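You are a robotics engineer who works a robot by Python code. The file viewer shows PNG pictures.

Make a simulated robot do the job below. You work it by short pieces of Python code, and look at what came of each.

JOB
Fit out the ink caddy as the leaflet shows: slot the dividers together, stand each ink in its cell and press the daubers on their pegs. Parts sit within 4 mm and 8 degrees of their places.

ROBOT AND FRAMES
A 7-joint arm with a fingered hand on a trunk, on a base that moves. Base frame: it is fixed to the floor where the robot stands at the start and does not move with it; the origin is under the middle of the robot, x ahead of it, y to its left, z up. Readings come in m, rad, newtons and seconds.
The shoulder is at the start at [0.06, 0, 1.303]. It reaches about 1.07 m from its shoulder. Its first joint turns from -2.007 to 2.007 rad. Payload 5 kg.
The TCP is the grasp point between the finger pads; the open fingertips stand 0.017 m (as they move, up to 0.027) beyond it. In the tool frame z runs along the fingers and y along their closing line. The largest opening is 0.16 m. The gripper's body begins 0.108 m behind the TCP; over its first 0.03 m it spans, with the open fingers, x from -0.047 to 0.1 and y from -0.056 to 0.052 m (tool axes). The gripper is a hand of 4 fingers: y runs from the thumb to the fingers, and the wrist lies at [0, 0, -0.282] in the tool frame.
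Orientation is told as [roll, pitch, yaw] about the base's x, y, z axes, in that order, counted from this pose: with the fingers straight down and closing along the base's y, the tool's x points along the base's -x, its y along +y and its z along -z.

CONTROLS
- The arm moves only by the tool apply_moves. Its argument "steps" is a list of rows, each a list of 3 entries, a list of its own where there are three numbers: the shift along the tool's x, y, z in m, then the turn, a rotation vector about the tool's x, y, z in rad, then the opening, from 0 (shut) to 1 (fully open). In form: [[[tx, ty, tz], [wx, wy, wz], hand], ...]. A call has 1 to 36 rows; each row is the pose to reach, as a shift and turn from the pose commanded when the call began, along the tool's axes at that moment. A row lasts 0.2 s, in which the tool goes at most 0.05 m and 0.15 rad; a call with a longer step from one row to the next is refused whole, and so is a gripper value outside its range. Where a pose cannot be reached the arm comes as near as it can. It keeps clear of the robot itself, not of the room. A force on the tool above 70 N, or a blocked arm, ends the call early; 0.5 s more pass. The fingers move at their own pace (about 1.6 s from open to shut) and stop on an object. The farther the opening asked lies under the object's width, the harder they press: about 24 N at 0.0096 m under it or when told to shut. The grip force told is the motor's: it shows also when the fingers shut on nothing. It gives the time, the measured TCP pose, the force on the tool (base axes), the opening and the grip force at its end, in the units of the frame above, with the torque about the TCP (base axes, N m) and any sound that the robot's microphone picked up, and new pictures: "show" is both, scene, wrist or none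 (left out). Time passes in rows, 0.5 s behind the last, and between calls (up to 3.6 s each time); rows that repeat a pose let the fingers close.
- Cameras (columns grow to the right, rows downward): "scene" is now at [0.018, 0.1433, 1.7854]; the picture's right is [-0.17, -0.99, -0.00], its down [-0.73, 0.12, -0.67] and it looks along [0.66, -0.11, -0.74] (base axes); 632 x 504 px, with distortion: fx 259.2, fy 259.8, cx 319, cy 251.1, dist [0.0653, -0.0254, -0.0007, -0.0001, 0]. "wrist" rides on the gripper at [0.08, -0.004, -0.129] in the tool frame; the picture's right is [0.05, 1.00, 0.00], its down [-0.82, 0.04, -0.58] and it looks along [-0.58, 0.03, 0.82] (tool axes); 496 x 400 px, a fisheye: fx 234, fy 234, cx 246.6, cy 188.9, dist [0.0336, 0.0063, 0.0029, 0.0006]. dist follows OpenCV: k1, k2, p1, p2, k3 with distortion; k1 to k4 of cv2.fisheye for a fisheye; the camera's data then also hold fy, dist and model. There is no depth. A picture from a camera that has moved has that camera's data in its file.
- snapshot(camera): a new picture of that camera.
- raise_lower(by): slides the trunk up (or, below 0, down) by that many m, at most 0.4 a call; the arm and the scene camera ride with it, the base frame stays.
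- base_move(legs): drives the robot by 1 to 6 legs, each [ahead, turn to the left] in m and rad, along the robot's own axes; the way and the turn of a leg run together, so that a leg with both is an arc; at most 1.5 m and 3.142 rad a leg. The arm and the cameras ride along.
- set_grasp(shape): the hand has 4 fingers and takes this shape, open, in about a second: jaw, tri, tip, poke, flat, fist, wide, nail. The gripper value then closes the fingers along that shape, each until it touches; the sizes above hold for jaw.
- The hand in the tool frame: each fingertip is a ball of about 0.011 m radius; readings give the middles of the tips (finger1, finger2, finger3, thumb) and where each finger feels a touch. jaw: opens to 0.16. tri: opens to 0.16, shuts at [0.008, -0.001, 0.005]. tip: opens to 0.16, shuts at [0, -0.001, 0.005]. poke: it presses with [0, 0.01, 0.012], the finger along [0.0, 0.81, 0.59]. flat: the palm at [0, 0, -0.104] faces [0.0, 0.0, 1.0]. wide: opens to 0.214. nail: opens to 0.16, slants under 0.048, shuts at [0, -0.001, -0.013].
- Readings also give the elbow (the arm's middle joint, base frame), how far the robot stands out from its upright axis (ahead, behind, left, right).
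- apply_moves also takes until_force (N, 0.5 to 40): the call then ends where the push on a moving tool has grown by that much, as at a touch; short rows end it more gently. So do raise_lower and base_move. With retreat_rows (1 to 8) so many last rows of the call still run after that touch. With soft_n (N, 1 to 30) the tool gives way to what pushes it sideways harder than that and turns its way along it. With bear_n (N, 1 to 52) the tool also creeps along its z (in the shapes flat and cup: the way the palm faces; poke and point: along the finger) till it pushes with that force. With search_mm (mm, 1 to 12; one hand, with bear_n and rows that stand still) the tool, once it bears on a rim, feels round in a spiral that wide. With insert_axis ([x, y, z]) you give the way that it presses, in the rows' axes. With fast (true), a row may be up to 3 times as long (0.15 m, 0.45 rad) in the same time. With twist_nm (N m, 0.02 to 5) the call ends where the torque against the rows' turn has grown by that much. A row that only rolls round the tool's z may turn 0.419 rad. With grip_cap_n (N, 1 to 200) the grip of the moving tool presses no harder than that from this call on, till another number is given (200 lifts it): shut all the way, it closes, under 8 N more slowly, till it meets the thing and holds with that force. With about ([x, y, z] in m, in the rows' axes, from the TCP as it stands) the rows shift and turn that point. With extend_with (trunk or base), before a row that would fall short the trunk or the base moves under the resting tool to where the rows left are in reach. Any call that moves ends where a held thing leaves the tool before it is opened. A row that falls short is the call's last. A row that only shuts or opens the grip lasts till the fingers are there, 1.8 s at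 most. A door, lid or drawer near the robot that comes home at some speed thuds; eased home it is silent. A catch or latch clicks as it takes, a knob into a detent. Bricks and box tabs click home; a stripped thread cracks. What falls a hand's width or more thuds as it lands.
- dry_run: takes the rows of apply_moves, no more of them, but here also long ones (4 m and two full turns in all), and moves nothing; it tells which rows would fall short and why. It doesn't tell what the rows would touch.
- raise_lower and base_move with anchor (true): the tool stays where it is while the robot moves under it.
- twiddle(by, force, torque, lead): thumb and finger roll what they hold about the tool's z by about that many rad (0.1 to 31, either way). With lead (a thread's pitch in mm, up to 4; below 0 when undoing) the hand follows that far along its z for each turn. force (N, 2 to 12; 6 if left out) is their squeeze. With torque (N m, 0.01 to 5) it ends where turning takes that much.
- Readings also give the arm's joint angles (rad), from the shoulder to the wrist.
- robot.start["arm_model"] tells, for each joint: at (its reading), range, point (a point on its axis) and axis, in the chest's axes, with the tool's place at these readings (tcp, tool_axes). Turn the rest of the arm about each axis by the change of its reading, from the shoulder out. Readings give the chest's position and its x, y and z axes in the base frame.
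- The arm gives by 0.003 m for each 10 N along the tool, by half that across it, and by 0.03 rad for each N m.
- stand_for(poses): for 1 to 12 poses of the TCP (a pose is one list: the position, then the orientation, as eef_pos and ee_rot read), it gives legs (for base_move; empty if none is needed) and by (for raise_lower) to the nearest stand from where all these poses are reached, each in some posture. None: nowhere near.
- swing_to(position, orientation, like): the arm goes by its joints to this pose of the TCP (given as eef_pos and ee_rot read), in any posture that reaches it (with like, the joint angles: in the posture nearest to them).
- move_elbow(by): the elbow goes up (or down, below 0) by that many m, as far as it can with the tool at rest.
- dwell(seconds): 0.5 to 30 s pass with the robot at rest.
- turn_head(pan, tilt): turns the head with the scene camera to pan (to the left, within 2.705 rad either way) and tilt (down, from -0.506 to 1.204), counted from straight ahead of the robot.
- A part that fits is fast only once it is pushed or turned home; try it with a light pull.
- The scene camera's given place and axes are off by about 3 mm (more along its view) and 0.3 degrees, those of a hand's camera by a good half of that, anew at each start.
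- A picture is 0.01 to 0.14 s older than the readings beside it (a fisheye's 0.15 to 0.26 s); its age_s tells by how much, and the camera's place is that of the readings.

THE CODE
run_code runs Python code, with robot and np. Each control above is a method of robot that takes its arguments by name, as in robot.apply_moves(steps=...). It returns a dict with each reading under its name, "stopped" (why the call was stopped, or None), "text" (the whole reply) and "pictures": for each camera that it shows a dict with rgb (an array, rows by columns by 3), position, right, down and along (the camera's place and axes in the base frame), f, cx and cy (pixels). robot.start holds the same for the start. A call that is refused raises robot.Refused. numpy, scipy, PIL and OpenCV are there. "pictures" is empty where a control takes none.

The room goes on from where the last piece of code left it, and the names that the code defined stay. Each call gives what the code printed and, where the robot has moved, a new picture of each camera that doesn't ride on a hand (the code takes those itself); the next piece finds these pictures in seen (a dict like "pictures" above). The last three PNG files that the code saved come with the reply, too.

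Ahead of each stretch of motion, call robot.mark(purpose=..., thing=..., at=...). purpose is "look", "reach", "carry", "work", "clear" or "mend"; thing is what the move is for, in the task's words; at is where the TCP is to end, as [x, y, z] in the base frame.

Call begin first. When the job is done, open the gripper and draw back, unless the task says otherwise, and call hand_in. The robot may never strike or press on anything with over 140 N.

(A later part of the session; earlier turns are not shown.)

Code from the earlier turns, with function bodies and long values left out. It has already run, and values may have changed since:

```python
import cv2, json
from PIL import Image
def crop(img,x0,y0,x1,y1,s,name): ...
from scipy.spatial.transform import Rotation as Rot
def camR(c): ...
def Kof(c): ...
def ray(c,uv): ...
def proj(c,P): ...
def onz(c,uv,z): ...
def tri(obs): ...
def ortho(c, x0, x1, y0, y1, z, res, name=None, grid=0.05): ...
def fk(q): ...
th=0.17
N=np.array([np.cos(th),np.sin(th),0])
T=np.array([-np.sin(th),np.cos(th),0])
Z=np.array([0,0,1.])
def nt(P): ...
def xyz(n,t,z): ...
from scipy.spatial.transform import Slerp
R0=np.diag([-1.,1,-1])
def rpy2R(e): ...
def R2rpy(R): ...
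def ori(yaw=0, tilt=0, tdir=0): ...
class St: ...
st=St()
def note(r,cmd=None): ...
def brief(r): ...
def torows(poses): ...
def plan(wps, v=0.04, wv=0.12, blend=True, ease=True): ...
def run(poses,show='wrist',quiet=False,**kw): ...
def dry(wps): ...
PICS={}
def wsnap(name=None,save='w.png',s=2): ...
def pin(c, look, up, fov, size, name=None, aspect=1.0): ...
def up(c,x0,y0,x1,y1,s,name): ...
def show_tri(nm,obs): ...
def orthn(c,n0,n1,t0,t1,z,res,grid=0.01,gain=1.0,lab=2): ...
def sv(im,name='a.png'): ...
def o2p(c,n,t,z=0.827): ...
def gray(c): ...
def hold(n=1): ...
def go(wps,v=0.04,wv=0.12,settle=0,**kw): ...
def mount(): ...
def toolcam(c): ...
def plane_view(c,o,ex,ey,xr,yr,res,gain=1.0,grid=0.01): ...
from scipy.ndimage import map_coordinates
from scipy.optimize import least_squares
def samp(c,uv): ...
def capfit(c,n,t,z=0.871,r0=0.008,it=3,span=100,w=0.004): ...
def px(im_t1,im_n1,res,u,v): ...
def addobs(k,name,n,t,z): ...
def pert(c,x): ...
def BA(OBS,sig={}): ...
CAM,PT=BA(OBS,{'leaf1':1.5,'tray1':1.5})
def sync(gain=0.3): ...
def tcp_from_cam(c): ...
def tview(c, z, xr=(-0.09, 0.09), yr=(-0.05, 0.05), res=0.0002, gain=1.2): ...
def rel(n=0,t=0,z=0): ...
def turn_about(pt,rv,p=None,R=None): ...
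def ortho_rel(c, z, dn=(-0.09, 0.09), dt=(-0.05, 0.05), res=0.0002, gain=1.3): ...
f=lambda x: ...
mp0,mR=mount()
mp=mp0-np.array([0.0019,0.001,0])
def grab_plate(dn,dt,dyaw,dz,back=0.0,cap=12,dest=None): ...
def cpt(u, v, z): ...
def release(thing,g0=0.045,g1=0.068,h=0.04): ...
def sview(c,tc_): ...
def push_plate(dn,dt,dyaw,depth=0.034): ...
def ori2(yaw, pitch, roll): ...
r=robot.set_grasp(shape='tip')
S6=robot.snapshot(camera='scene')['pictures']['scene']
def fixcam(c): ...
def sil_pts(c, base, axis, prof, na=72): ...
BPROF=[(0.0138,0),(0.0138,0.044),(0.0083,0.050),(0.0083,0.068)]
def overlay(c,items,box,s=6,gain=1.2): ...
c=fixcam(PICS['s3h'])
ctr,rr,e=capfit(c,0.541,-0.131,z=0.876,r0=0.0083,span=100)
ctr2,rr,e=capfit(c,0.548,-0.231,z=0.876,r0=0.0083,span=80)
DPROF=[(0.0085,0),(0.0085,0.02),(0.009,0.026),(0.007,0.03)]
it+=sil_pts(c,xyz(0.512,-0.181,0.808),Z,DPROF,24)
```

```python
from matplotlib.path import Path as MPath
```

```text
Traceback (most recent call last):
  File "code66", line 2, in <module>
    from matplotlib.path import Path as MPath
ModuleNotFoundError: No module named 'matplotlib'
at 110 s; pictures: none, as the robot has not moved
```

```python
BPROF=[(0.014,0),(0.014,0.043),(0.008,0.049),(0.008,0.068)]
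DPROF=[(0.0085,0),(0.0085,0.021),(0.009,0.0215),(0.009,0.027),(0.0065,0.031)]
def frame(axis):
    axis=axis/np.linalg.norm(axis);e1=np.cross(axis,[0.3,1,0.0]);e1/=np.linalg.norm(e1);return e1,np.cross(axis,e1),axis
def contour(c,base,axis,prof,na=60):
    # samples (r,h,angle) on the outer outline, with image normals
    e1,e2,ax=frame(axis);an=np.linspace(0,2*np.pi,na,endpoint=False)
    def P3(S): return base+S[:,1:2]*ax+S[:,0:1]*(np.cos(S[:,2:3])*e1+np.sin(S[:,2:3])*e2)
    rings=[np.c_[np.full(na,r_),np.full(na,h),an] for r_,h in prof]
    hulls=[];cand=[]
    for a,b in zip(rings,rings[1:]):
        S=np.vstack([a,b]);uv=proj(c,P3(S));ix=cv2.convexHull(uv.astype(np.float32),returnPoints=False)[:,0]
        hulls.append(uv[ix].astype(np.float32));cen=uv[ix].mean(0)
        for i,j in zip(ix,np.roll(ix,-1)):
            d=uv[j]-uv[i];L=np.linalg.norm(d)
            if L<1e-6: continue
            nrm=np.array([d[1],-d[0]])/L
            if nrm@(uv[i]-cen)<0: nrm=-nrm
            k=int(L/1.5)
            if k<2: cand.append((S[i],nrm,len(hulls)-1,L/1.5))
            else:
                Sj=S[j].copy();Sj[2]=S[i][2]+(Sj[2]-S[i][2]+np.pi)%(2*np.pi)-np.pi
                for f_ in (np.arange(k)+.5)/k: cand.append((S[i]+(Sj-S[i])*f_,nrm,len(hulls)-1,1.))
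    S=np.array([x[0] for x in cand]);uv=proj(c,P3(S));keep=[]
    for i,x in enumerate(cand):
        q=uv[i]+x[1]*0.7
        if all(cv2.pointPolygonTest(h_,(float(q[0]),float(q[1])),False)<0 for h_ in hulls): keep.append(i)
    return S[keep],np.array([cand[i][1] for i in keep]),np.sqrt(np.array([min(1,cand[i][3]) for i in keep]))
def rev3(S,base,axis):
    e1,e2,ax=frame(axis);return base+S[:,1:2]*ax+S[:,0:1]*(np.cos(S[:,2:3])*e1+np.sin(S[:,2:3])*e2)
def edge_search(c,uv,nrm,w):
    s=np.arange(-w-0.5,w+0.51,0.25);I=samp(c,uv[:,None,:]+s[None,:,None]*nrm[:,None,:])
    g=np.linalg.norm(np.gradient(I,0.25,axis=1),axis=2)
    k=(g*np.exp(-0.5*(s/(1.3*w))**2))[:,1:-1].argmax(1)+1;i=np.arange(len(k))
    den=g[i,k-1]-2*g[i,k]+g[i,k+1];off=np.where(den<-1e-6,0.5*(g[i,k-1]-g[i,k+1])/np.minimum(den,-1e-6),0).clip(-1,1)
    return s[k]+off*0.25,g[i,k]
def fitrev(c,pose,x0,prof,ws=(5,3,2,1.5),prior=None,mask=None,hmin=-1,hmax=9):
    x=np.array(x0,float)
    for w_ in ws:
        S,nrm,wt=contour(c,*pose(x),prof)
        uv=proj(c,rev3(S,*pose(x)))
        ok=(uv[:,0]>3)&(uv[:,0]<492)&(uv[:,1]>3)&(uv[:,1]<396)&(S[:,1]>=hmin)&(S[:,1]<=hmax)
        if mask is not None: ok&=mask[uv[:,1].clip(0,399).astype(int),uv[:,0].clip(0,495).astype(int)]==0
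        S,nrm,wt,uv=S[ok],nrm[ok],wt[ok],uv[ok]
        d,g=edge_search(c,uv,nrm,w_);E=uv+d[:,None]*nrm;wt=wt*np.clip(g/15,0,1)
        def f(y):
            e=wt*np.sum((proj(c,rev3(S,*pose(y)))-E)*nrm,1)
            return e if prior is None else np.r_[e,prior(y)]
        s=least_squares(f,x,loss='cauchy',f_scale=0.35*w_**0.7,x_scale=1e-3);x=s.x
    e=np.abs(s.fun[:len(S)]/np.maximum(wt,1e-3))
    return x,float(np.mean(e<0.6)),proj(c,rev3(S,*pose(x)))
ZT=0.808
def loc(c,n,t,prof=BPROF,z=ZT,**kw):
    return fitrev(c,lambda x:(xyz(x[0],x[1],z),Z),[n,t],prof,**kw)
BOT={'white':(0.816,-0.070),'green':(0.809,-0.135),'teal':(0.781,-0.212),'purple':(0.755,-0.090),'red':(0.724,-0.170),'black':(0.731,-0.226),'grey':(0.670,-0.109),'yellow':(0.668,-0.183),'blue':(0.599,-0.195),'brown':(0.591,-0.132),'pink':(0.549,-0.231),'orange':(0.541,-0.131)}
DAU={'dA':(0.600,-0.093),'dB':(0.667,-0.226),'dC':(0.511,-0.173)}
views={'tray1':list(BOT)+list(DAU),'tray2c':['white','green','teal','purple','red','black','dB'],'d2h':['grey','red','teal'],'s1h':['orange','brown','blue','yellow','dA','dB','dC'],'s2l':['orange','brown','blue','dB','dC'],'s3h':['orange','pink','blue','dC'],'d1c':['white','green']}
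EST={}
for k,L in views.items():
    c=fixcam(CAM.get(k,PICS[k]));its=[]
    for b in L:
        x,q,uv=loc(c,*({**BOT,**DAU}[b]),prof=BPROF if b in BOT else DPROF);its.append(uv)
        if q>0.55: EST.setdefault(b,[]).append(x)
        print(k,b,x,round(q,2))
    if k=='s1h': sv(overlay(c,its,(0,50,170,270),5),'a.png')
for b,v in EST.items():
    (BOT if b in BOT else DAU)[b]=tuple(np.mean(v,0))
print({k:np.round(v,4) for k,v in {**BOT,**DAU}.items()})
```

```text
tray1 white [ 0.8175 -0.0699] 0.78
tray1 green [ 0.8094 -0.1355] 0.69
tray1 teal [ 0.7815 -0.2119] 0.81
tray1 purple [ 0.7552 -0.0907] 0.94
tray1 red [ 0.7235 -0.1703] 0.73
tray1 black [ 0.7308 -0.2262] 0.73
tray1 grey [ 0.6709 -0.11  ] 0.82
tray1 yellow [ 0.6682 -0.1829] 0.82
tray1 blue [ 0.5996 -0.1946] 0.91
tray1 brown [ 0.5911 -0.1318] 0.8
tray1 pink [ 0.5497 -0.2304] 0.82
tray1 orange [ 0.5413 -0.1301] 0.85
tray1 dA [ 0.6053 -0.0943] 0.75
tray1 dB [ 0.667  -0.2267] 0.74
tray1 dC [ 0.5102 -0.1738] 0.87
tray2c white [ 0.8168 -0.0698] 0.68
tray2c green [ 0.8118 -0.1362] 0.39
tray2c teal [ 0.7809 -0.2113] 0.87
tray2c purple [ 0.7553 -0.0902] 0.85
tray2c red [ 0.7242 -0.1702] 0.86
tray2c black [ 0.7306 -0.2262] 0.65
tray2c dB [ 0.6658 -0.2268] 0.63
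d2h grey [ 0.6714 -0.1098] 0.76
d2h red [ 0.725  -0.1701] 0.73
d2h teal [ 0.7819 -0.2108] 0.8
s1h orange [ 0.5396 -0.1282] 0.87
s1h brown [ 0.5888 -0.1304] 0.63
s1h blue [ 0.5976 -0.1926] 0.75
s1h yellow [ 0.6651 -0.1803] 0.65
s1h dA [ 0.6025 -0.0924] 0.5
s1h dB [ 0.6634 -0.2229] 0.69
s1h dC [ 0.5096 -0.171 ] 0.54
s2l orange [ 0.5419 -0.1303] 0.72
s2l brown [ 0.5913 -0.1315] 0.67
s2l blue [ 0.6002 -0.1944] 0.84
s2l dB [ 0.6675 -0.2262] 0.55
s2l dC [ 0.5108 -0.1742] 0.49
s3h orange [ 0.5415 -0.1316] 0.72
s3h pink [ 0.55   -0.2313] 0.72
s3h blue [ 0.5996 -0.1958] 0.78
s3h dC [ 0.5109 -0.1754] 0.66
d1c white [ 0.8143 -0.0696] 0.53
d1c green [ 0.8073 -0.1347] 0.7
{'white': array([ 0.8171, -0.0698]), 'green': array([ 0.8083, -0.1351]), 'teal': array([ 0.7814, -0.2113]), 'purple': array([ 0.7552, -0.0904]), 'red': array([ 0.7242, -0.1702]), 'black': array([ 0.7307, -0.2262]), 'grey': array([ 0.6712, -0.1099]), 'yellow': array([ 0.6666, -0.1816]), 'blue': array([ 0.5992, -0.1944]), 'brown': array([ 0.5904, -0.1312]), 'pink': array([ 0.5498, -0.2309]), 'orange': array([ 0.5411, -0.13  ]), 'dA': array([ 0.6053, -0.0943]), 'dB': array([ 0.6654, -0.2255]), 'dC': array([ 0.5106, -0.1746])}
at 110 s; pictures: a.png
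```

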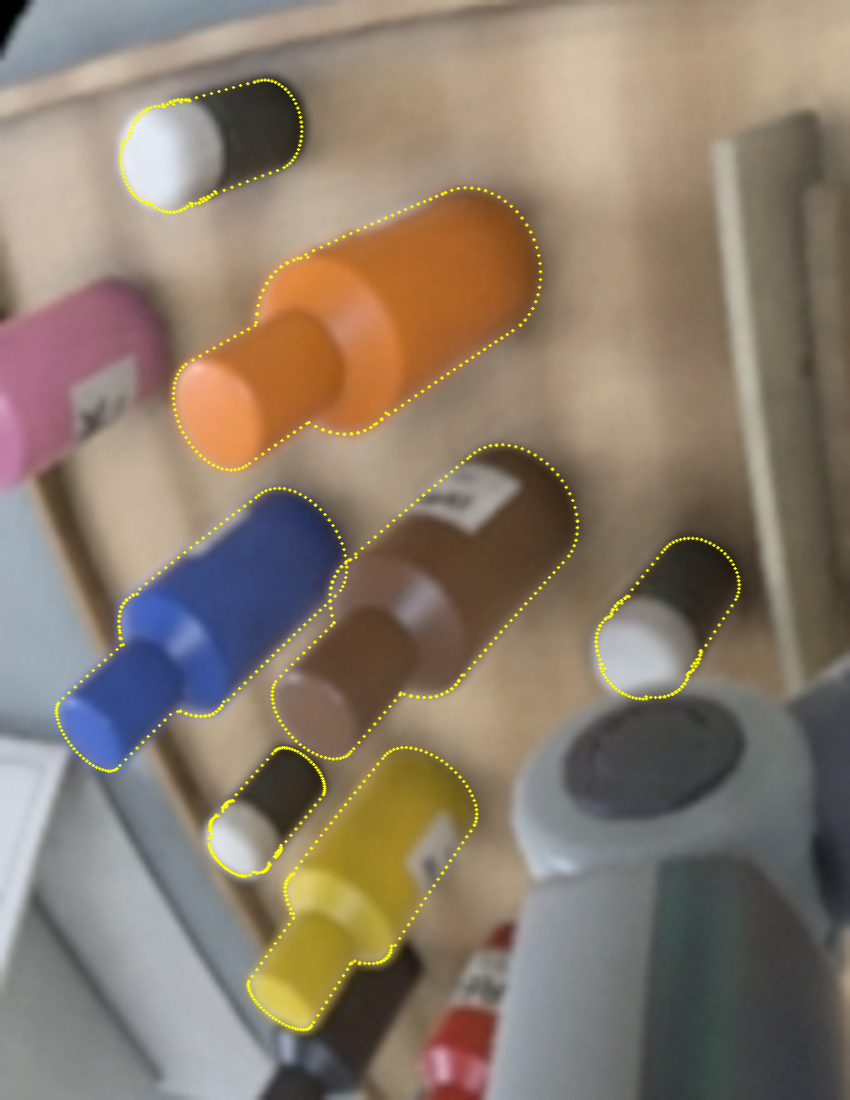

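```python
def cap(a,b,r_,k=None):
    a=np.array(a,float);b=np.array(b,float);k=k or max(2,int(np.linalg.norm(b-a)/0.004)+1)
    return np.c_[a+np.linspace(0,1,k)[:,None]*(b-a),np.full(k,r_)]
def hub(c_,r_,hw):
    # a short cylinder along x, as rings of small spheres
    an=np.linspace(0,2*np.pi,12,endpoint=False);e=0.003
    return np.vstack([np.c_[np.full(12,c_[0]+x),c_[1]+(r_-e)*np.cos(an),c_[2]+(r_-e)*np.sin(an),np.full(12,e)] for x in np.linspace(-hw+e,hw-e,4)])
def finger(x,ty):
    i=lambda v:np.interp(ty,[0.010,0.020,0.09],v)
    tip=[x,ty,0.006];dj=[x,i([0.030,0.041,0.085]),i([-0.010,-0.007,-0.0195])];mj=[x,i([0.048,0.059,0.0725]),i([-0.047,-0.045,-0.057])]
    return np.vstack([cap(tip,dj,0.010),hub(dj,0.0098,0.0105),cap(dj,mj,0.010),hub(mj,0.0115,0.011),cap(mj,[x,0.035,-0.115],0.012)])
def thumb(ty):
    i=lambda v:np.interp(-ty,[0.012,0.025,0.092],v)
    tip=[0,ty,0.0035];dj=[0,i([-0.0245,-0.038,-0.086]),i([-0.016,-0.0155,-0.02])];mj=[0,i([-0.052,-0.063,-0.070]),i([-0.048,-0.049,-0.056])]
    return np.vstack([cap(tip,dj,0.0115),hub(dj,0.012,0.0135),cap(dj,mj,0.0115),hub(mj,0.0135,0.0145),cap(mj,[0,-0.04,-0.115],0.014)])
def hand(w_,shape='tip'):
    L=[finger(0,0.011+w_/2),thumb(-0.013-w_/2)]
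    for x in(-0.03,0.03):
        L.append(cap([x,0.123,-0.011],[x,0.035,-0.115],0.012) if shape=='tip' else finger(x,0.011+w_/2))
    L+=[cap([-0.025,0.025,-0.135],[0.025,0.025,-0.135],0.03),cap([-0.015,-0.025,-0.135],[0.015,-0.025,-0.135],0.033),cap([0.05,-0.004,-0.135],[0.082,-0.004,-0.131],0.02),cap([0,0,-0.16],[0,0,-0.22],0.042),np.array([[0,0,-0.275,0.066]])]
    return np.vstack(L)
def sd_cyl(Q,n,t,r_,z0,z1):
    dr=np.hypot(Q[:,0]-n,Q[:,1]-t)-r_;dz=np.maximum(Q[:,2]-z1,z0-Q[:,2])
    return np.hypot(np.maximum(dr,0),np.maximum(dz,0))+np.minimum(np.maximum(dr,dz),0)
def sd_box(Q,lo,hi):
    d=np.maximum(np.array(lo)-Q,Q-np.array(hi));return np.linalg.norm(np.maximum(d,0),axis=1)+np.minimum(d.max(1),0)
WALL=1.033
def clearance(H,p,R,objs,extra=()):
    Q=nt(p+H[:,:3]@R.T);rr=H[:,3];res={}
    for k,(kind,n,t,z) in objs.items():
        if kind=='b': d=np.minimum(sd_cyl(Q,n,t,0.014,z,z+0.046),sd_cyl(Q,n,t,0.008,z,z+0.068))
        elif kind=='d': d=sd_cyl(Q,n,t,0.009,z,z+0.030)
        else: d=sd_cyl(Q,n,t,0.0055,z,z+0.016)
        res[k]=(d-rr).min()
    res['wall']=(WALL-Q[:,0]-rr).min();res['floor']=(Q[:,2]-0.811-rr).min()
    res['grid']=(np.minimum(sd_box(Q,(0.878,-0.208,0.8),(0.994,-0.056,0.8455)),sd_box(Q,(0.873,-0.213,0.8),(0.999,-0.05,0.833)))-rr).min()
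    res['plat']=(sd_box(Q,(0.873,-0.256,0.8),(0.999,-0.2,0.825))-rr).min()
    # leaflet: a wedge behind its face
    face=(0.667-Q[:,0])*0.88+(Q[:,2]-0.805)*0.47
    d=np.c_[face,Q[:,1]+0.318,Q[:,2]-1.08,Q[:,0]-0.87];res['leaflet']=(np.linalg.norm(np.maximum(d,0),axis=1)+np.minimum(d.max(1),0)-rr).min()
    k=min(res,key=res.get);return res[k],k
ORDER=['white','grey','brown','black','pink','purple','blue','teal','green','yellow','orange','red']
CN,CTt,CY=0.9360,-0.1316,0.006
PI=0.0363
CELL={b:((i%4-1.5)*PI,(1-i//4)*PI) for i,b in enumerate(ORDER)}
ZC=0.811;ROLL=0.06
def ori3(yaw,pitch,roll=ROLL):
    # roll about the tool's x first (levels the two tips), then pitch about the level closing line, then yaw
    return Rot.from_rotvec(Z*(th+yaw)).as_matrix()@Rot.from_euler('xy',[roll,-pitch]).as_matrix()@R0
PINCH=np.array([0,-0.0005,0.0047]);GH=0.061
def tcp_for(n,t,z,R): return xyz(n,t,z)-R@PINCH
def world(done,skip):
    o={}
    for b in ORDER:
        if b==skip: continue
        o[b]=('b',*nt(cpt(*CELL[b],0))[:2],ZC) if b in done else ('b',*BOT[b],ZT)
    for d in DAU: o[d]=('d',*DAU[d],ZT)
    return o
Hs=np.vstack([hand(0.016),hand(0.028)])
def shoulder_dist(p,R): return np.linalg.norm(p+R@np.array([0,0,-0.282])-np.array([0.2138,0.0004,1.1553]))
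for pit in (0.15,0.3):
  print('pitch',pit)
  for i,b in enumerate(ORDER):
    o=world(ORDER[:i],b);s1='';s2=''
    for yw in range(-40,71,10):
        R=ori3(np.radians(yw),pit)
        s1+='%4d'%round(1000*min(0.02,clearance(Hs,tcp_for(*BOT[b],ZT+GH,R),R,o)[0]))
        s2+='%4d'%round(1000*min(0.02,clearance(Hs,tcp_for(*nt(cpt(*CELL[b],0))[:2],ZC+GH,R),R,o)[0]))
    R=ori3(0.75,pit)
    print('%7s'%b,s1,' |',s2,' reach %.3f %.3f'%(shoulder_dist(tcp_for(*BOT[b],ZT+GH,R),R),shoulder_dist(tcp_for(*nt(cpt(*CELL[b],0))[:2],ZC+GH+0.04,R),R)))
print('       ',''.join('%4d'%y for y in range(-40,71,10)))
```

```text
pitch 0.15
  white   13  12   9   9   8   7  11  18  20  20  20  20  |  -50 -35 -18   1  15  15  15  15   5  -4 -11 -16  reach 0.591 0.767
   grey   20  19  15  14  14  12  14  19  20  20  20  14  |  -50 -35 -18 -11 -12 -12  -8  -3   1  -3 -10 -15  reach 0.455 0.759
  brown   16  20  14   9   8   7   5   6  12  11   4  -3  |  -50 -35 -18 -11 -12 -12  -8  -3   1  -3 -10 -15  reach 0.385 0.752
  black   12   2   2  -1  -1   0   1   7  14  10  -1   6  |  -50 -35 -17 -11 -12 -12  -8  -3   1  -3 -10 -15  reach 0.551 0.747
   pink    5  10  13   9  15  16  14  20  20  20  20  20  |  -14   0   5   9  10  15  14  12   9   3  -1  -6  reach 0.397 0.732
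 purple   20  20  20  20  20  20  19  14  12  12  10  11  |  -14  -1  -6 -11 -12 -12  -8  -3  -1  -2  -2  -6  reach 0.533 0.723
   blue   20  20  20  20  20  20  20  20  20  20  20  19  |  -14  -1  -6 -11 -12 -12  -8  -3  -1  -2  -2  -6  reach 0.419 0.716
   teal   20  19  20  20  20  20  20  14  10   7  -1  -9  |  -13  -1  -6 -11 -12 -12  -8  -3  -1  -2  -2  -6  reach 0.592 0.711
  green   19  20  20  20  20  20  20  20  20  20  20  20  |   -3   0   5   9  10  15  14  12   9   4  -1  -6  reach 0.595 0.697
 yellow   20  20  20  20  20  20  20  20  13   0   4  12  |   -3  -1  -6 -11 -12 -12  -8  -3  -1  -2  -2  -6  reach 0.474 0.688
 orange   20  20  20  20  20  20  20  20  20  20  20  20  |   -3  -1  -6 -11 -12 -12  -8  -3  -1  -2  -2  -6  reach 0.339 0.681
    red   20  20  20  20  20  20  20  20  20  20  20  20  |    4  -1  -6 -11 -12 -12  -8  -3  -1  -2  -2  -6  reach 0.524 0.675
pitch 0.3
  white   11  14  11   9   8   6   9  15  20  20  20  19  |  -47 -32 -14   6  15  15  15  15  11   1  -7 -13  reach 0.566 0.745
   grey   20  20  17  15  13  11  12  17  20  19  19   9  |  -47 -31 -14 -10 -12 -12  -9  -4  -1   1  -7 -13  reach 0.435 0.735
  brown   14  18  16  11   9   7   4   5  10   9   3  -4  |  -47 -31 -14 -10 -12 -12  -9  -4  -1   2  -6 -13  reach 0.369 0.727
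  black   14  -4   0  -2  -2   0   3   8  14   6  -6   4  |  -46 -31 -13 -10 -12 -12  -9  -4  -1   2  -6 -12  reach 0.537 0.720
   pink    6  12   9   6  15  17  17  20  20  20  20  20  |  -11  -2   7  12  14  15  14  12   9  -2  -1  -5  reach 0.392 0.711
 purple   20  20  20  20  20  20  20  16  13  12  10   9  |  -10  -1  -5 -10 -12 -12  -9  -4  -1  -3  -4  -5  reach 0.510 0.700
   blue   20  20  20  20  20  20  17  19  20  20  20  20  |  -10  -1  -5 -10 -12 -12  -9  -4  -1  -3  -4  -5  reach 0.408 0.691
   teal   20  19  20  20  20  20  19  12   9   2  -6 -16  |  -10  -1  -5 -10 -12 -12  -9  -4  -1  -3  -4  -5  reach 0.575 0.684
  green   20  20  20  20  20  20  20  20  20  20  20  20  |   -3  -2   7  12  14  15  14  12   9   4  -1  -5  reach 0.573 0.676
 yellow   20  20  20  20  20  20  20  20   9  -6   3  14  |   -3  -1  -5 -10 -12 -12  -9  -4  -1  -3  -4  -5  reach 0.459 0.665
 orange   20  20  20  20  20  20  20  20  20  20  20  20  |   -3  -1  -5 -10 -12 -12  -9  -4  -1  -3  -4  -5  reach 0.325 0.656
    red   20  20  20  20  20  20  20  20  20  20  20  20  |    4  -1  -5 -10 -12 -12  -9  -4  -1  -3  -4  -5  reach 0.506 0.648
         -40 -30 -20 -10   0  10  20  30  40  50  60  70
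at 110 s; pictures: none, as the robot has not moved
```

```python
ORDER=['black','brown','grey','white','teal','blue','purple','pink','red','orange','yellow','green']
YS=list(range(-40,71,10));YC=list(range(25,61,5))
Hc=np.vstack([hand(0.016),hand(0.024)])
for pit in (0.2,0.35):
  print('pitch',pit)
  for i,b in enumerate(ORDER):
    o=world(ORDER[:i],b);s1='';s2=''
    for yw in YS:
        R=ori3(np.radians(yw),pit)
        s1+='%4d'%round(1000*min(0.02,clearance(Hs,tcp_for(*BOT[b],ZT+GH,R),R,o)[0]))
    for yw in YC:
        R=ori3(np.radians(yw),pit)
        cl=clearance(Hc,tcp_for(*nt(cpt(*CELL[b],0))[:2],ZC+GH,R),R,o)
        s2+='%4d%-3s'%(round(1000*min(0.02,cl[0])),cl[1][:3])
    print('%7s'%b,s1,' |',s2)
print('       ',''.join('%4d'%y for y in YS),' |',''.join('%4d   '%y for y in YC))
print(st.r['joint angles'])
```

```text
pitch 0.2
  black   13   0   1  -1  -2  -2   2   7  10   9  -2   5  |   15gri  15gri  13wal   8wal   3wal  -1wal  -5wal  -9wal
  brown   15  20  14   9   8   7   5   6  11  10   4  -3  |   -2bla   1bla   3bla   6bla   3wal  -1wal  -5wal  -9wal
   grey   20  20  15  15  14  12  14  19  20  20  20  12  |   -2bro   1bro   3bro   6bro   3wal  -2wal  -6wal  -9wal
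  white   12  13  10   9   8   6  10  17  20  20  20  20  |   -2gre   1gre   3gre   6gre   3wal  -2wal  -6wal  -9wal
   teal   20  19  17   0  -2  11  10  10   9   6  -2 -13  |    3bro   2bro   2bro   0bro  -1bro  -1bro  -2bro  -2bro
   blue    3   5  11  19  20  20  19  20  20  20  20  20  |   -2tea   1tea   2gre   0gre  -1gre  -1gre  -2gre  -2gre
 purple   20  20  20  20  20  20  20  15  12  12  10  10  |   -2blu   1blu   2whi   0whi  -1whi  -1whi  -2whi  -2whi
   pink   20  20  12   8  15  17  15  20  20  20  20  20  |   -2pur   1pur   3pur   6pur   6gre   1gre   1gre   0whi
    red   13  20  20  20  20  20  20  20  20  20  18  10  |    3blu   2blu   2blu   0blu  -1blu  -1blu  -2blu  -2blu
 orange   20  20  20  20  20  20  20  20  20  20  20  20  |   -2red   1red   2pur   0pur  -1pur  -1pur  -2pur  -2pur
 yellow   20  20  20  20  20  20  20  20  20  20  20  20  |   -2ora   1ora   2pin   0pin  -1pin  -1pin  -2pin  -2pin
  green   11  20  20  20  20  20  20  20  20  20  20  20  |   -2yel   1yel   3yel   6yel   6pin   4pin   2pin   0pin
pitch 0.35
  black   12  -5   0  -2  -2  -8   2   9  12   5  -8   0  |   15gri  15gri  15gri  14wal   8wal   4wal  -1wal  -5wal
  brown   13  17  16  11   9   7   4   4   9   9   2  -5  |   -1bla   1bla   4bla   6bla   8bla   3wal  -1wal  -5wal
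   grey   20  20  17  15  13  11  11  16  20  19  19   8  |   -1bro   1bro   4bro   6bro   8bro   3wal  -1wal  -5wal
  white   10  15  11   9   7   5   8  15  20  20  20  18  |   -1gre   1gre   4gre   6gre   8gre   3wal  -1wal  -5wal
   teal   19  19  12  -5  -7  12  13  11   9   1  -7 -18  |    4bro   3bro   2bro   0bro  -1bro  -2bro  -2bro  -4bro
   blue    1   3   9  16  20  20  16  18  20  20  20  20  |   -1tea   1tea   2gre   0gre  -1gre  -2gre  -2gre  -4gre
 purple   20  20  20  20  20  20  20  16  13  12  10   9  |   -1blu   1blu   2whi   0whi  -1whi  -2whi  -2whi  -4whi
   pink   20  17   7   6  15  18  18  20  20  20  20  20  |   -1pur   1pur   4pur   6pur   1gre  -4gre  -3gre   0whi
    red   11  19  20  20  20  20  20  20  20  20  16   8  |    4blu   3blu   2blu   0blu  -1blu  -2blu  -2blu  -4blu
 orange   20  20  20  20  20  20  20  20  20  20  20  20  |   -1red   1red   2pur   0pur  -1pur  -2pur  -2pur  -4pur
 yellow   20  20  20  20  20  20  20  20  20  20  20  20  |   -1ora   1ora   2pin   0pin  -1pin  -2pin  -2pin  -4pin
  green   15  20  20  20  20  20  20  20  20  20  20  20  |   -1yel   1yel   4yel   6yel   6pin   4pin   2pin  -1lea
         -40 -30 -20 -10   0  10  20  30  40  50  60  70  |   25     30     35     40     45     50     55     60   
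[0.351, 0.724, 0.527, 1.599, -0.501, 0.881, -2.089]
at 110 s; pictures: none, as the robot has not moved
```

```python
DONE=[]
GH=0.0615
def pathclear(P,objs,w_=None,held=None):
    out=[];prev=(st.cp,st.cR,st.g)
    for q in P:
        for f_ in (0.5,1.0):
            p_=prev[0]+(q[0]-prev[0])*f_;H=hand(0.16*q[2] if w_ is None else w_)
            if held is not None: H=np.vstack([H,held])
            out.append(clearance(H,p_,q[1],objs))
        prev=q
    return min(out)
def hmask(c,w_,grow=2.5):
    m=np.zeros((400,496),np.uint8);tc=toolcam(c);H=hand(w_);H=H[H[:,2]>-0.112]
    uv=proj(tc,H[:,:3]);rad=234*H[:,3]/np.linalg.norm(H[:,:3]-mp,axis=1)*1.08
    for (u,v),r_ in zip(uv,rad): cv2.circle(m,(int(round(u)),int(round(v))),int(round(r_+grow)),255,-1)
    m[312:]=255
    return m
def omask(c,base,axis,prof,m,grow=2):
    R_=sil_pts(c,base,axis,prof,24);t_=np.zeros_like(m)
    for a,b in zip(R_,R_[1:]): cv2.fillConvexPoly(t_,cv2.convexHull(np.round(np.vstack([a,b])).astype(np.int32)),255)
    return m|cv2.dilate(t_,np.ones((2*grow+1,2*grow+1),np.uint8))
def pose_est():
    # best estimate of the true TCP pose: mean of the reading and the pose derived from the camera's reading
    c=st.c;q,R_=tcp_from_cam(fixcam(c))
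    return (q+st.p)/2,Rot.from_matrix([R_,st.R]).mean().as_matrix()
def look(name=None):
    st.c=wsnap(name,save=None);p_,R_=pose_est();st.ep,st.eR=p_,R_
    d=dict(st.c);d['position']=p_+R_@mp;d['right'],d['down'],d['along']=(R_@mR).T
    return d
def esync(gain=0.4):
    st.cp=st.cp+gain*(st.ep-st.cp);st.cR=Rot.from_rotvec(gain*Rot.from_matrix(st.eR@st.cR.T).as_rotvec()).as_matrix()@st.cR
def box_of(uvs,pad=30):
    a=np.vstack(uvs);return (a[:,0].min()-pad,a[:,1].min()-pad,a[:,0].max()+pad,a[:,1].max()+pad)
GO=0.18
def at_bottle(b):
    c=look(b+'_pre');m=hmask(c,st.r['width'])
    x,q,uv=loc(c,*BOT[b],mask=m,ws=(5,3,2,1.5))
    err=xyz(x[0],x[1],ZT+GH)-(st.ep+st.eR@PINCH)
    print(b,'at',x,'fit',round(q,2),'n',len(uv),'err ntz',nt(err),'tips',st.r['fingertips'][1],st.r['fingertips'][3])
    sv(overlay(c,[uv],(150,70,350,230),5),'a.png')
    return err,q
b='black';Rb=ori3(np.radians(39),0.22)
c=look();esync(0.6)
pg=tcp_for(*BOT[b],ZT+GH,Rb)
robot.mark(purpose="reach",thing="black ink",at=list(pg))
st.g=GO
P=plan([(xyz(0.77,-0.185,0.935),ori3(0.6,0.21),GO),(pg+Z*0.04,Rb,GO),(pg+Z*0.028,Rb,GO)],v=0.02)
print(pathclear(P,world(DONE,None)),pathclear(P[:6],world(DONE,None),0.16),len(P))
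print(robot.dry_run(steps=torows(P+[(pg,Rb,GO)]))['text'])
r=run(P+[P[-1]]*2)
print(r['joint angles'])
err,q=at_bottle(b)
```

```text
(np.float64(0.015621243127193322), 'leaflet') (np.float64(0.05123908199825443), 'purple') 12
every row is in reach
fingertips at the last pose, as now bent (base frame): [[0.651, -0.048, 0.879], [0.692, -0.041, 0.872], [0.687, -0.003, 0.894], [0.826, -0.156, 0.862]]
t 113.7 ntz [ 0.7303 -0.2273  0.902 ] rpy [0.063, -0.223, 0.852] F [0.5, -0.5, -0.4] T [0.0, 0.0, 0.07] w 0.0303 ff 0.2 stop None
   mean force [0.41, 0.08, 0.16]
   joints allow a turn about the tool's z of [6.283, -0.524]
[0.81, 0.723, 0.66, 1.827, -0.51, 0.803, -2.697]
black at [ 0.7315 -0.2273] fit 0.77 n 145 err ntz [ 0.0003 -0.0009 -0.0273] tips [-0.0001, 0.0253, 0.0061] [-0.0003, -0.0283, 0.0039]
at 114 s; pictures: scene, a.png
```

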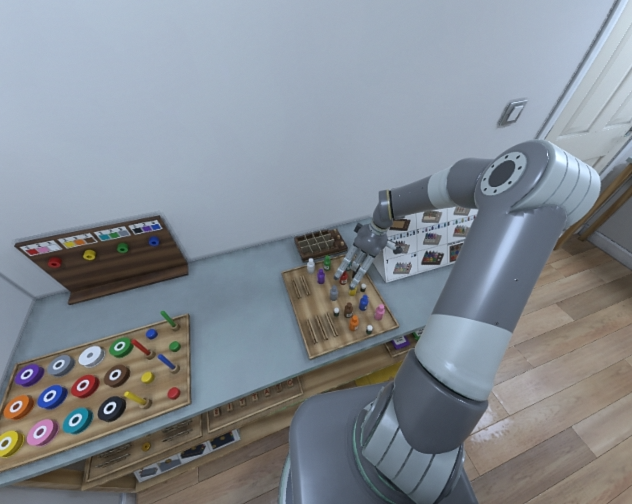

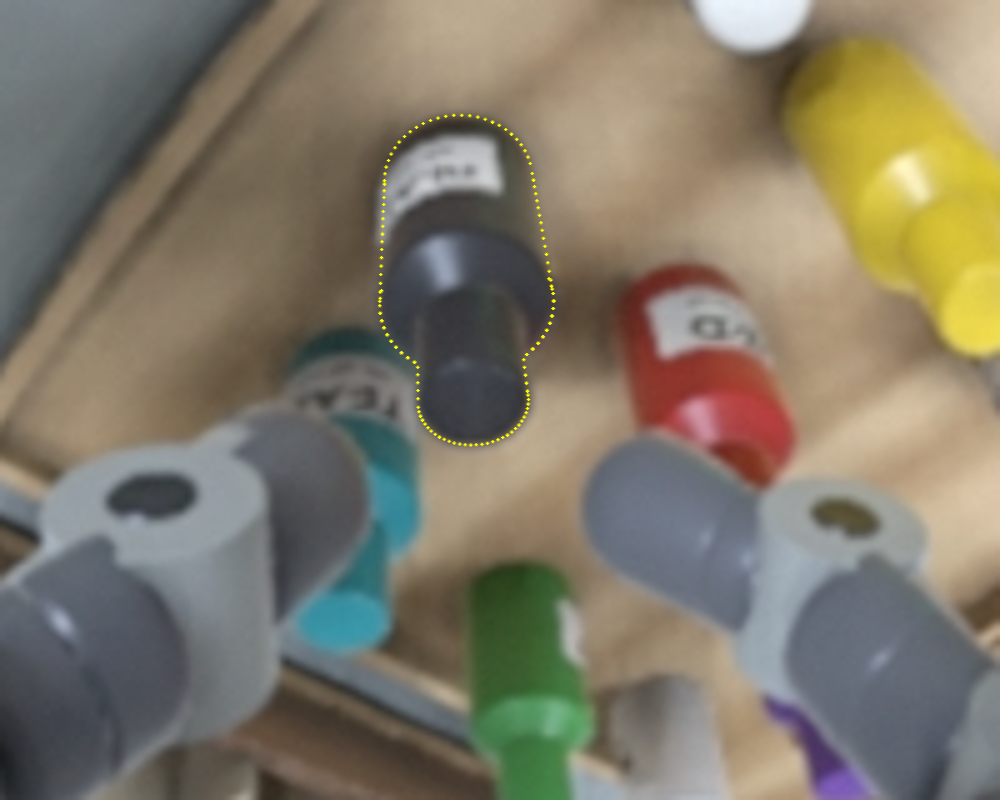

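```python
r=go([(st.cp+err,None,None)],v=0.011,settle=1)
err,q=at_bottle(b)
if np.abs(nt(err)[:2]).max()<0.003 and 'touch' not in r:
    p0=st.cp+err*np.array([1,1,0.0])
    r=run([(p0,st.cR,0.14),(p0,st.cR,0.0),(p0,st.cR,0.0)],grip_cap_n=10)
    print(r['fingertips'])
    c=look(b+'_g');sv(overlay(c,[],(150,70,350,230),5),'b.png')
```

```text
t 114.9 ntz [ 0.7309 -0.2259  0.8742] rpy [0.063, -0.223, 0.852] F [-0.3, 0.1, -0.5] T [0.02, -0.02, -0.01] w 0.0296 ff 0.2 stop None
   joints allow a turn about the tool's z of [6.283, -0.698]
black at [ 0.7305 -0.2259] fit 0.77 n 160 err ntz [-0.0006 -0.0008 -0.    ] tips [-0.0001, 0.0253, 0.0061] [-0.0003, -0.0283, 0.0039]
t 117.2 ntz [ 0.7289 -0.2263  0.8738] rpy [0.063, -0.223, 0.852] F [0.4, -0.2, 0.2] T [-0.03, 0.03, 0.03] w 0.0133 ff 10.3 stop None
   mean force [-0.08, 0.09, 0.05]
   touch [None, [-0.0005, 0.0089, 0.0044], None, [0.0009, -0.0086, 0.0046]]
   joints allow a turn about the tool's z of [6.283, -0.698]
[[0.0301, 0.1063, -0.0013], [0.0004, 0.0159, 0.0058], [-0.0301, 0.1069, -0.0008], [0.0003, -0.0195, 0.0035]]
at 117 s; pictures: scene, a.png, b.png
```

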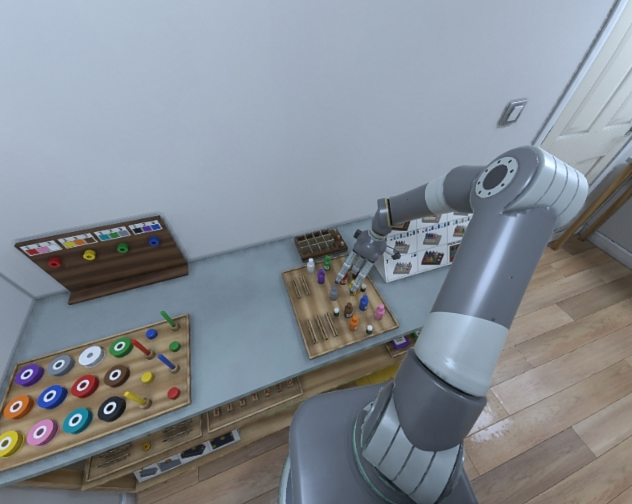

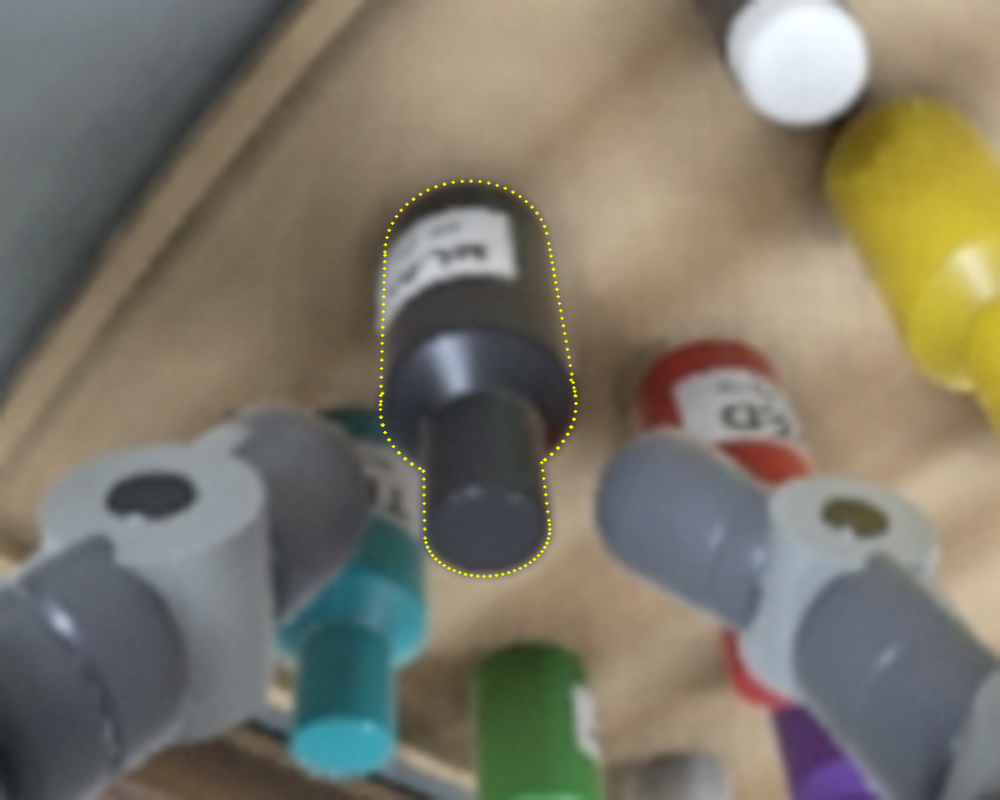

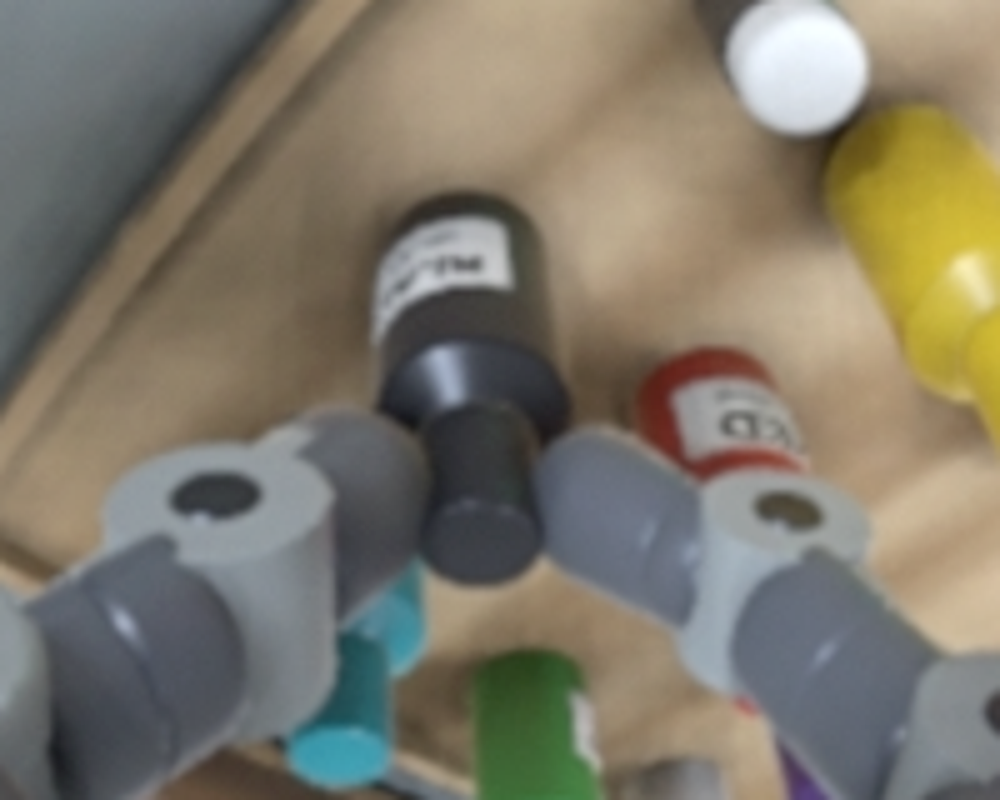

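```python
def hand(w_,shape='tip'):
    L=[finger(0,0.0105+w_/2),thumb(-0.013-w_/2)]
    for x in(-0.03,0.03):
        if shape=='tip':
            y_=np.interp(w_,[0.016,0.03,0.16],[0.106,0.110,0.123]);z_=np.interp(w_,[0.016,0.16],[-0.001,-0.011])
            L+=[cap([x,y_,z_],[x,y_-0.012,z_-0.023],0.0105),cap([x,y_-0.012,z_-0.023],[x,0.075,-0.058],0.0115),cap([x,0.075,-0.058],[x,0.035,-0.115],0.012)]
        else: L.append(finger(x,0.011+w_/2))
    L+=[cap([-0.025,0.025,-0.135],[0.025,0.025,-0.135],0.03),cap([-0.015,-0.025,-0.135],[0.015,-0.025,-0.135],0.033),cap([0.05,-0.004,-0.135],[0.082,-0.004,-0.131],0.02),cap([0,0,-0.16],[0,0,-0.22],0.042),np.array([[0,0,-0.275,0.066]])]
    return np.vstack(L)
def held_spheres(R):
    ax=R.T@Z;b0=PINCH-ax*GH
    return np.vstack([cap(b0+ax*0.012,b0+ax*0.04,0.0145)]+[np.r_[b0+ax*0.003+0.011*(np.cos(a)*frame(ax)[0]+np.sin(a)*frame(ax)[1]),0.003][None] for a in np.linspace(0,6.28,12,endpoint=False)])
def inhand(c,prof=BPROF,gh=None,w_=0.016):
    gh=GH if gh is None else gh
    pc=st.ep+st.eR@PINCH
    def pose(x):
        ax=Z+x[3]*N+x[4]*T;ax/=np.linalg.norm(ax);return pc+xyz(x[0],x[1],x[2])-ax*gh,ax
    m=hmask(c,w_,1.5)
    x,q,uv=fitrev(c,pose,np.zeros(5),prof,ws=(4,2.5,1.5,1.5),mask=m,prior=lambda y:np.r_[y[0]/0.004,y[1]/0.004,y[2]/0.0015,y[3]/0.15,y[4]/0.15])
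    return pose(x),x,q,uv,m
def gridfit(c,m):
    L=[]
    for v in(-0.5*PI,0.5*PI): L+=[(u,v,1,0) for u in np.arange(-0.072,0.0721,0.002) if min(abs(u-k*PI) for k in(-1,0,1))>0.005]
    for u in(-PI,0,PI): L+=[(u,v,0,1) for v in np.arange(-0.054,0.0541,0.002) if min(abs(v-k*PI) for k in(-.5,.5))>0.005]
    L=np.array(L)
    def P3(x,u,v):
        a=CY+x[2];return (CN+x[0]+v*np.cos(a)-u*np.sin(a))[:,None]*N+(CTt+x[1]+u*np.cos(a)+v*np.sin(a))[:,None]*T+0.8455*Z
    x=np.zeros(3);G=cv2.cvtColor(c['rgb'],cv2.COLOR_RGB2GRAY).astype(np.float32)
    for w_ in(0.0045,0.0025,0.002):
        s=np.arange(-w_,w_+1e-9,0.0002);obs=[]
        def I(o):
            uv=np.stack([proj(c,P3(x,L[:,0]+(d+o)*L[:,3],L[:,1]+(d+o)*L[:,2])) for d in s],1)
            return map_coordinates(G,[uv[...,1],uv[...,0]],order=3,mode='nearest'),uv
        I0,uv=I(0);sc_=(I(-0.0009)[0]+I0+I(0.0009)[0])/3-(I(0.0026)[0]+I(-0.0026)[0])/2
        k=sc_.argmax(1);i=np.arange(len(L));uvk=uv[i,k]
        vis=m[uv[...,1].clip(0,399).astype(int),uv[...,0].clip(0,495).astype(int)].max(1)==0
        ok=vis&(sc_[i,k]>12)&(k>0)&(k<len(s)-1)&(uvk[:,1]>2)
        E=P3(x,L[:,0]+s[k]*L[:,3],L[:,1]+s[k]*L[:,2])[ok];Lk=L[ok];dirs=Lk[:,3:4]*T+Lk[:,2:3]*N
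        r_=least_squares(lambda y:np.r_[np.sum((P3(y,Lk[:,0],Lk[:,1])-E)*dirs,1),y[2]*0.05],x,loss='cauchy',f_scale=0.0004,x_scale=1e-3);x=r_.x
    good=np.abs(r_.fun[:-1])<0.0006
    return x,(int((good&(Lk[:,2]==1)).sum()),int((good&(Lk[:,3]==1)).sum())),proj(c,P3(x,Lk[:,0],Lk[:,1])),lambda u,v,z:P3(x,np.array([u]),np.array([v]))[0]+(z-0.8455)*Z
def at_cell(b):
    c=look(b+'_hov');(base,ax),x,q,uv,m=inhand(c)
    m=omask(c,base,ax,BPROF,m)
    for d in DONE: m=omask(c,cpt(*CELL[d],ZC),Z,BPROF,m,5)
    gx,ng,guv,cp_=gridfit(c,m)
    err=cp_(*CELL[b],ZC)-base
    print(b,'in hand',x,'fit',round(q,2),'grid',gx,ng,'base z %.4f'%base[2],'err',nt(err))
    sv(overlay(c,[uv,guv],(120,20,380,230),4),'a.png')
    return err,base,ax,q,ng
def carry(b,Rc):
    p0=st.cp.copy();pc=tcp_for(*nt(cpt(*CELL[b],0))[:2],ZC+GH,Rc)
    robot.mark(purpose="carry",thing=b+" ink",at=list(pc))
    d=(pc-p0)*np.array([1,1,0]);u=d/np.linalg.norm(d);zt=p0[2]+0.088
    sl=Slerp([0,1],Rot.from_matrix([st.cR,Rc]))
    def at(p,z): return np.array([p[0],p[1],z])
    wp=[(p0+Z*0.055,None,None),(at(p0+u*0.012,zt-0.008),None,None),(at(p0+u*0.04,zt),sl(0.15).as_matrix(),None),(at(pc-u*0.03,zt),Rc,None),(at(pc-u*0.005,zt-0.012),Rc,None),(pc+Z*0.055,Rc,None),(pc+Z*0.041,Rc,None)]
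    P=plan(wp,v=0.034)
    cl=pathclear(P[1:],world(DONE,b),0.016,held_spheres(st.cR));print('path',cl,len(P))
    assert cl[0]>0.002
    t_=robot.dry_run(steps=torows(P+[(pc,Rc,0.)]))['text'];assert t_.startswith('every row'),t_
    return run(P+[P[-1]]*2)
esync()
r=carry(b,Rb);print(r['joint angles'])
err,base,ax,q,ng=at_cell(b)
```

```text
path (np.float64(0.0040000505544485875), 'grid') 13
t 120.4 ntz [ 0.9694 -0.0765  0.9182] rpy [0.063, -0.223, 0.852] F [-0.7, 0.7, -0.2] T [-0.02, 0.0, 0.0] w 0.0132 ff 10.0 stop None
   mean force [0.14, -0.2, -0.34]
   touch [None, [-0.0002, 0.0069, 0.0049], None, [0.0004, -0.0088, 0.0042]]
   joints allow a turn about the tool's z of [6.283, -0.524]
[0.215, 1.101, 0.569, 0.962, -0.689, 1.248, -2.578]
black in hand [ 0.0014 -0.      0.0001  0.0188  0.0213] fit 0.73 grid [0.0009 0.0005 0.0029] (100, 114) base z 0.8523 err [ 0.0013  0.0013 -0.0413]
at 120 s; pictures: scene, a.png
```

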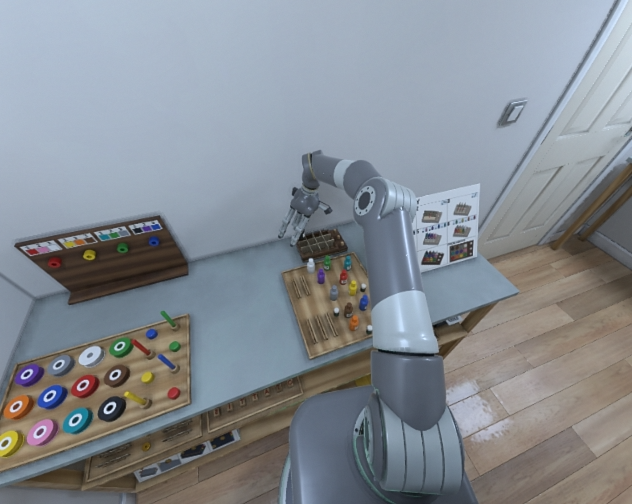

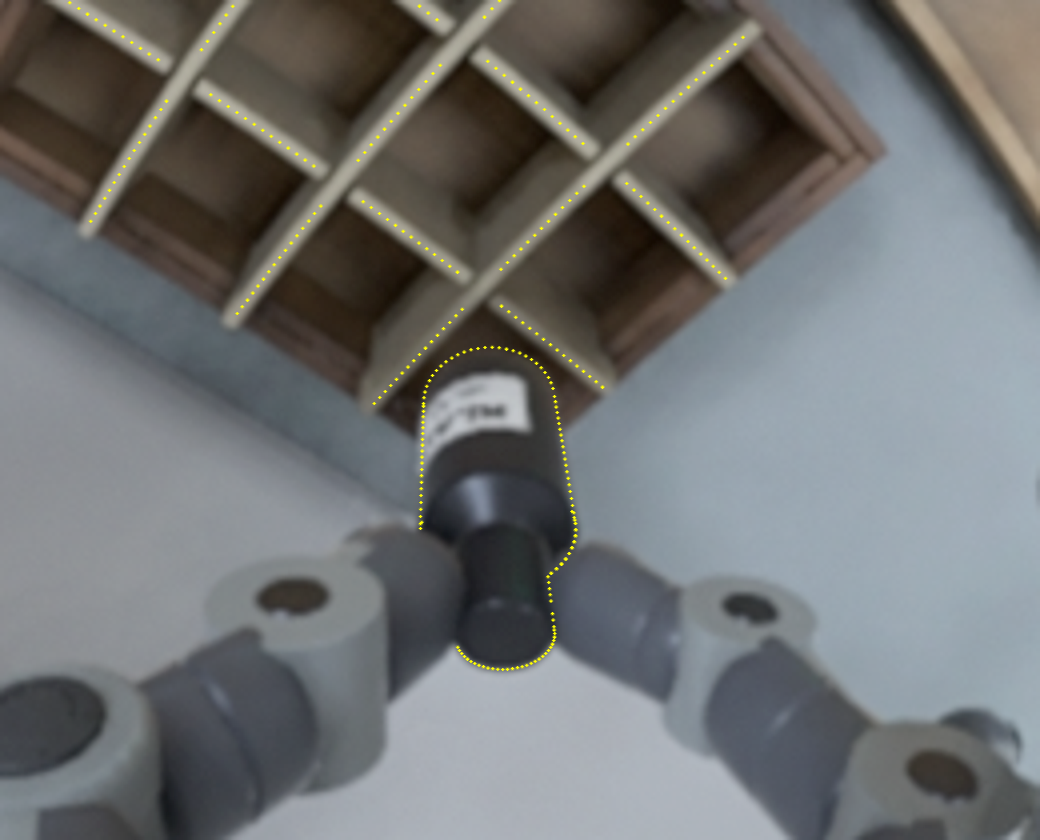

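```python
sv_=(st.ep,st.eR)
for k in('black_pre','black_g'):
    c0=PICS[k];q_,R_=tcp_from_cam(fixcam(c0));st.ep,st.eR=(q_+c0['tcp'])/2,Rot.from_matrix([R_,c0['R']]).mean().as_matrix()
    d=dict(c0);d['position']=st.ep+st.eR@mp;d['right'],d['down'],d['along']=(st.eR@mR).T
    print(k,inhand(d)[1:3])
st.ep,st.eR=sv_
def set_down(err,base,ax,tg=0.5):
    p1,R1=turn_about(base+(st.cp-st.ep),np.cross(ax,Z)*tg);p1=p1+err*np.array([1,1,0])
    h=-err[2]
    rows=[(p1-Z*z_,R1,0.0) for z_ in list(np.arange(0.002,h-0.004,0.005))+[h-0.003,h-0.001,h+0.001,h+0.003,h+0.005]]
    return run(rows,until_force=2.5)
r=set_down(err,base,ax)
c=look(b+'_in');sv(overlay(c,[],(120,20,380,230),4),'a.png')
print('pinch z',(st.ep+st.eR@PINCH)[2],'want',ZC+GH)
```

```text
black_pre (array([-0.001 , -0.0011,  0.0001, -0.0779, -0.061 ]), 0.6339285714285714)
black_g (array([ 0.0016,  0.0003, -0.0002,  0.0053,  0.0045]), 0.7131782945736435)
t 123.5 ntz [ 0.9719 -0.0776  0.8768] rpy [0.058, -0.234, 0.852] F [-0.8, 0.2, 0.9] T [0.0, 0.03, 0.02] w 0.013 ff 10.3 stop stopped in row 13: the force on the tool changed by as much as was asked; the commanded pose now lies on the row's line, as far along as the tool got
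   touch [None, [0.0003, 0.0077, 0.005], None, [-0.0001, -0.0089, 0.0041]]
   joints allow a turn about the tool's z of [6.283, -0.524]
   stopped in row 13 the force on the tool changed by as much as was asked; the commanded pose now lies on the row's line, as far along as the tool got
pinch z 0.8722747316495933 want 0.8725
at 123 s; pictures: scene, a.png
```

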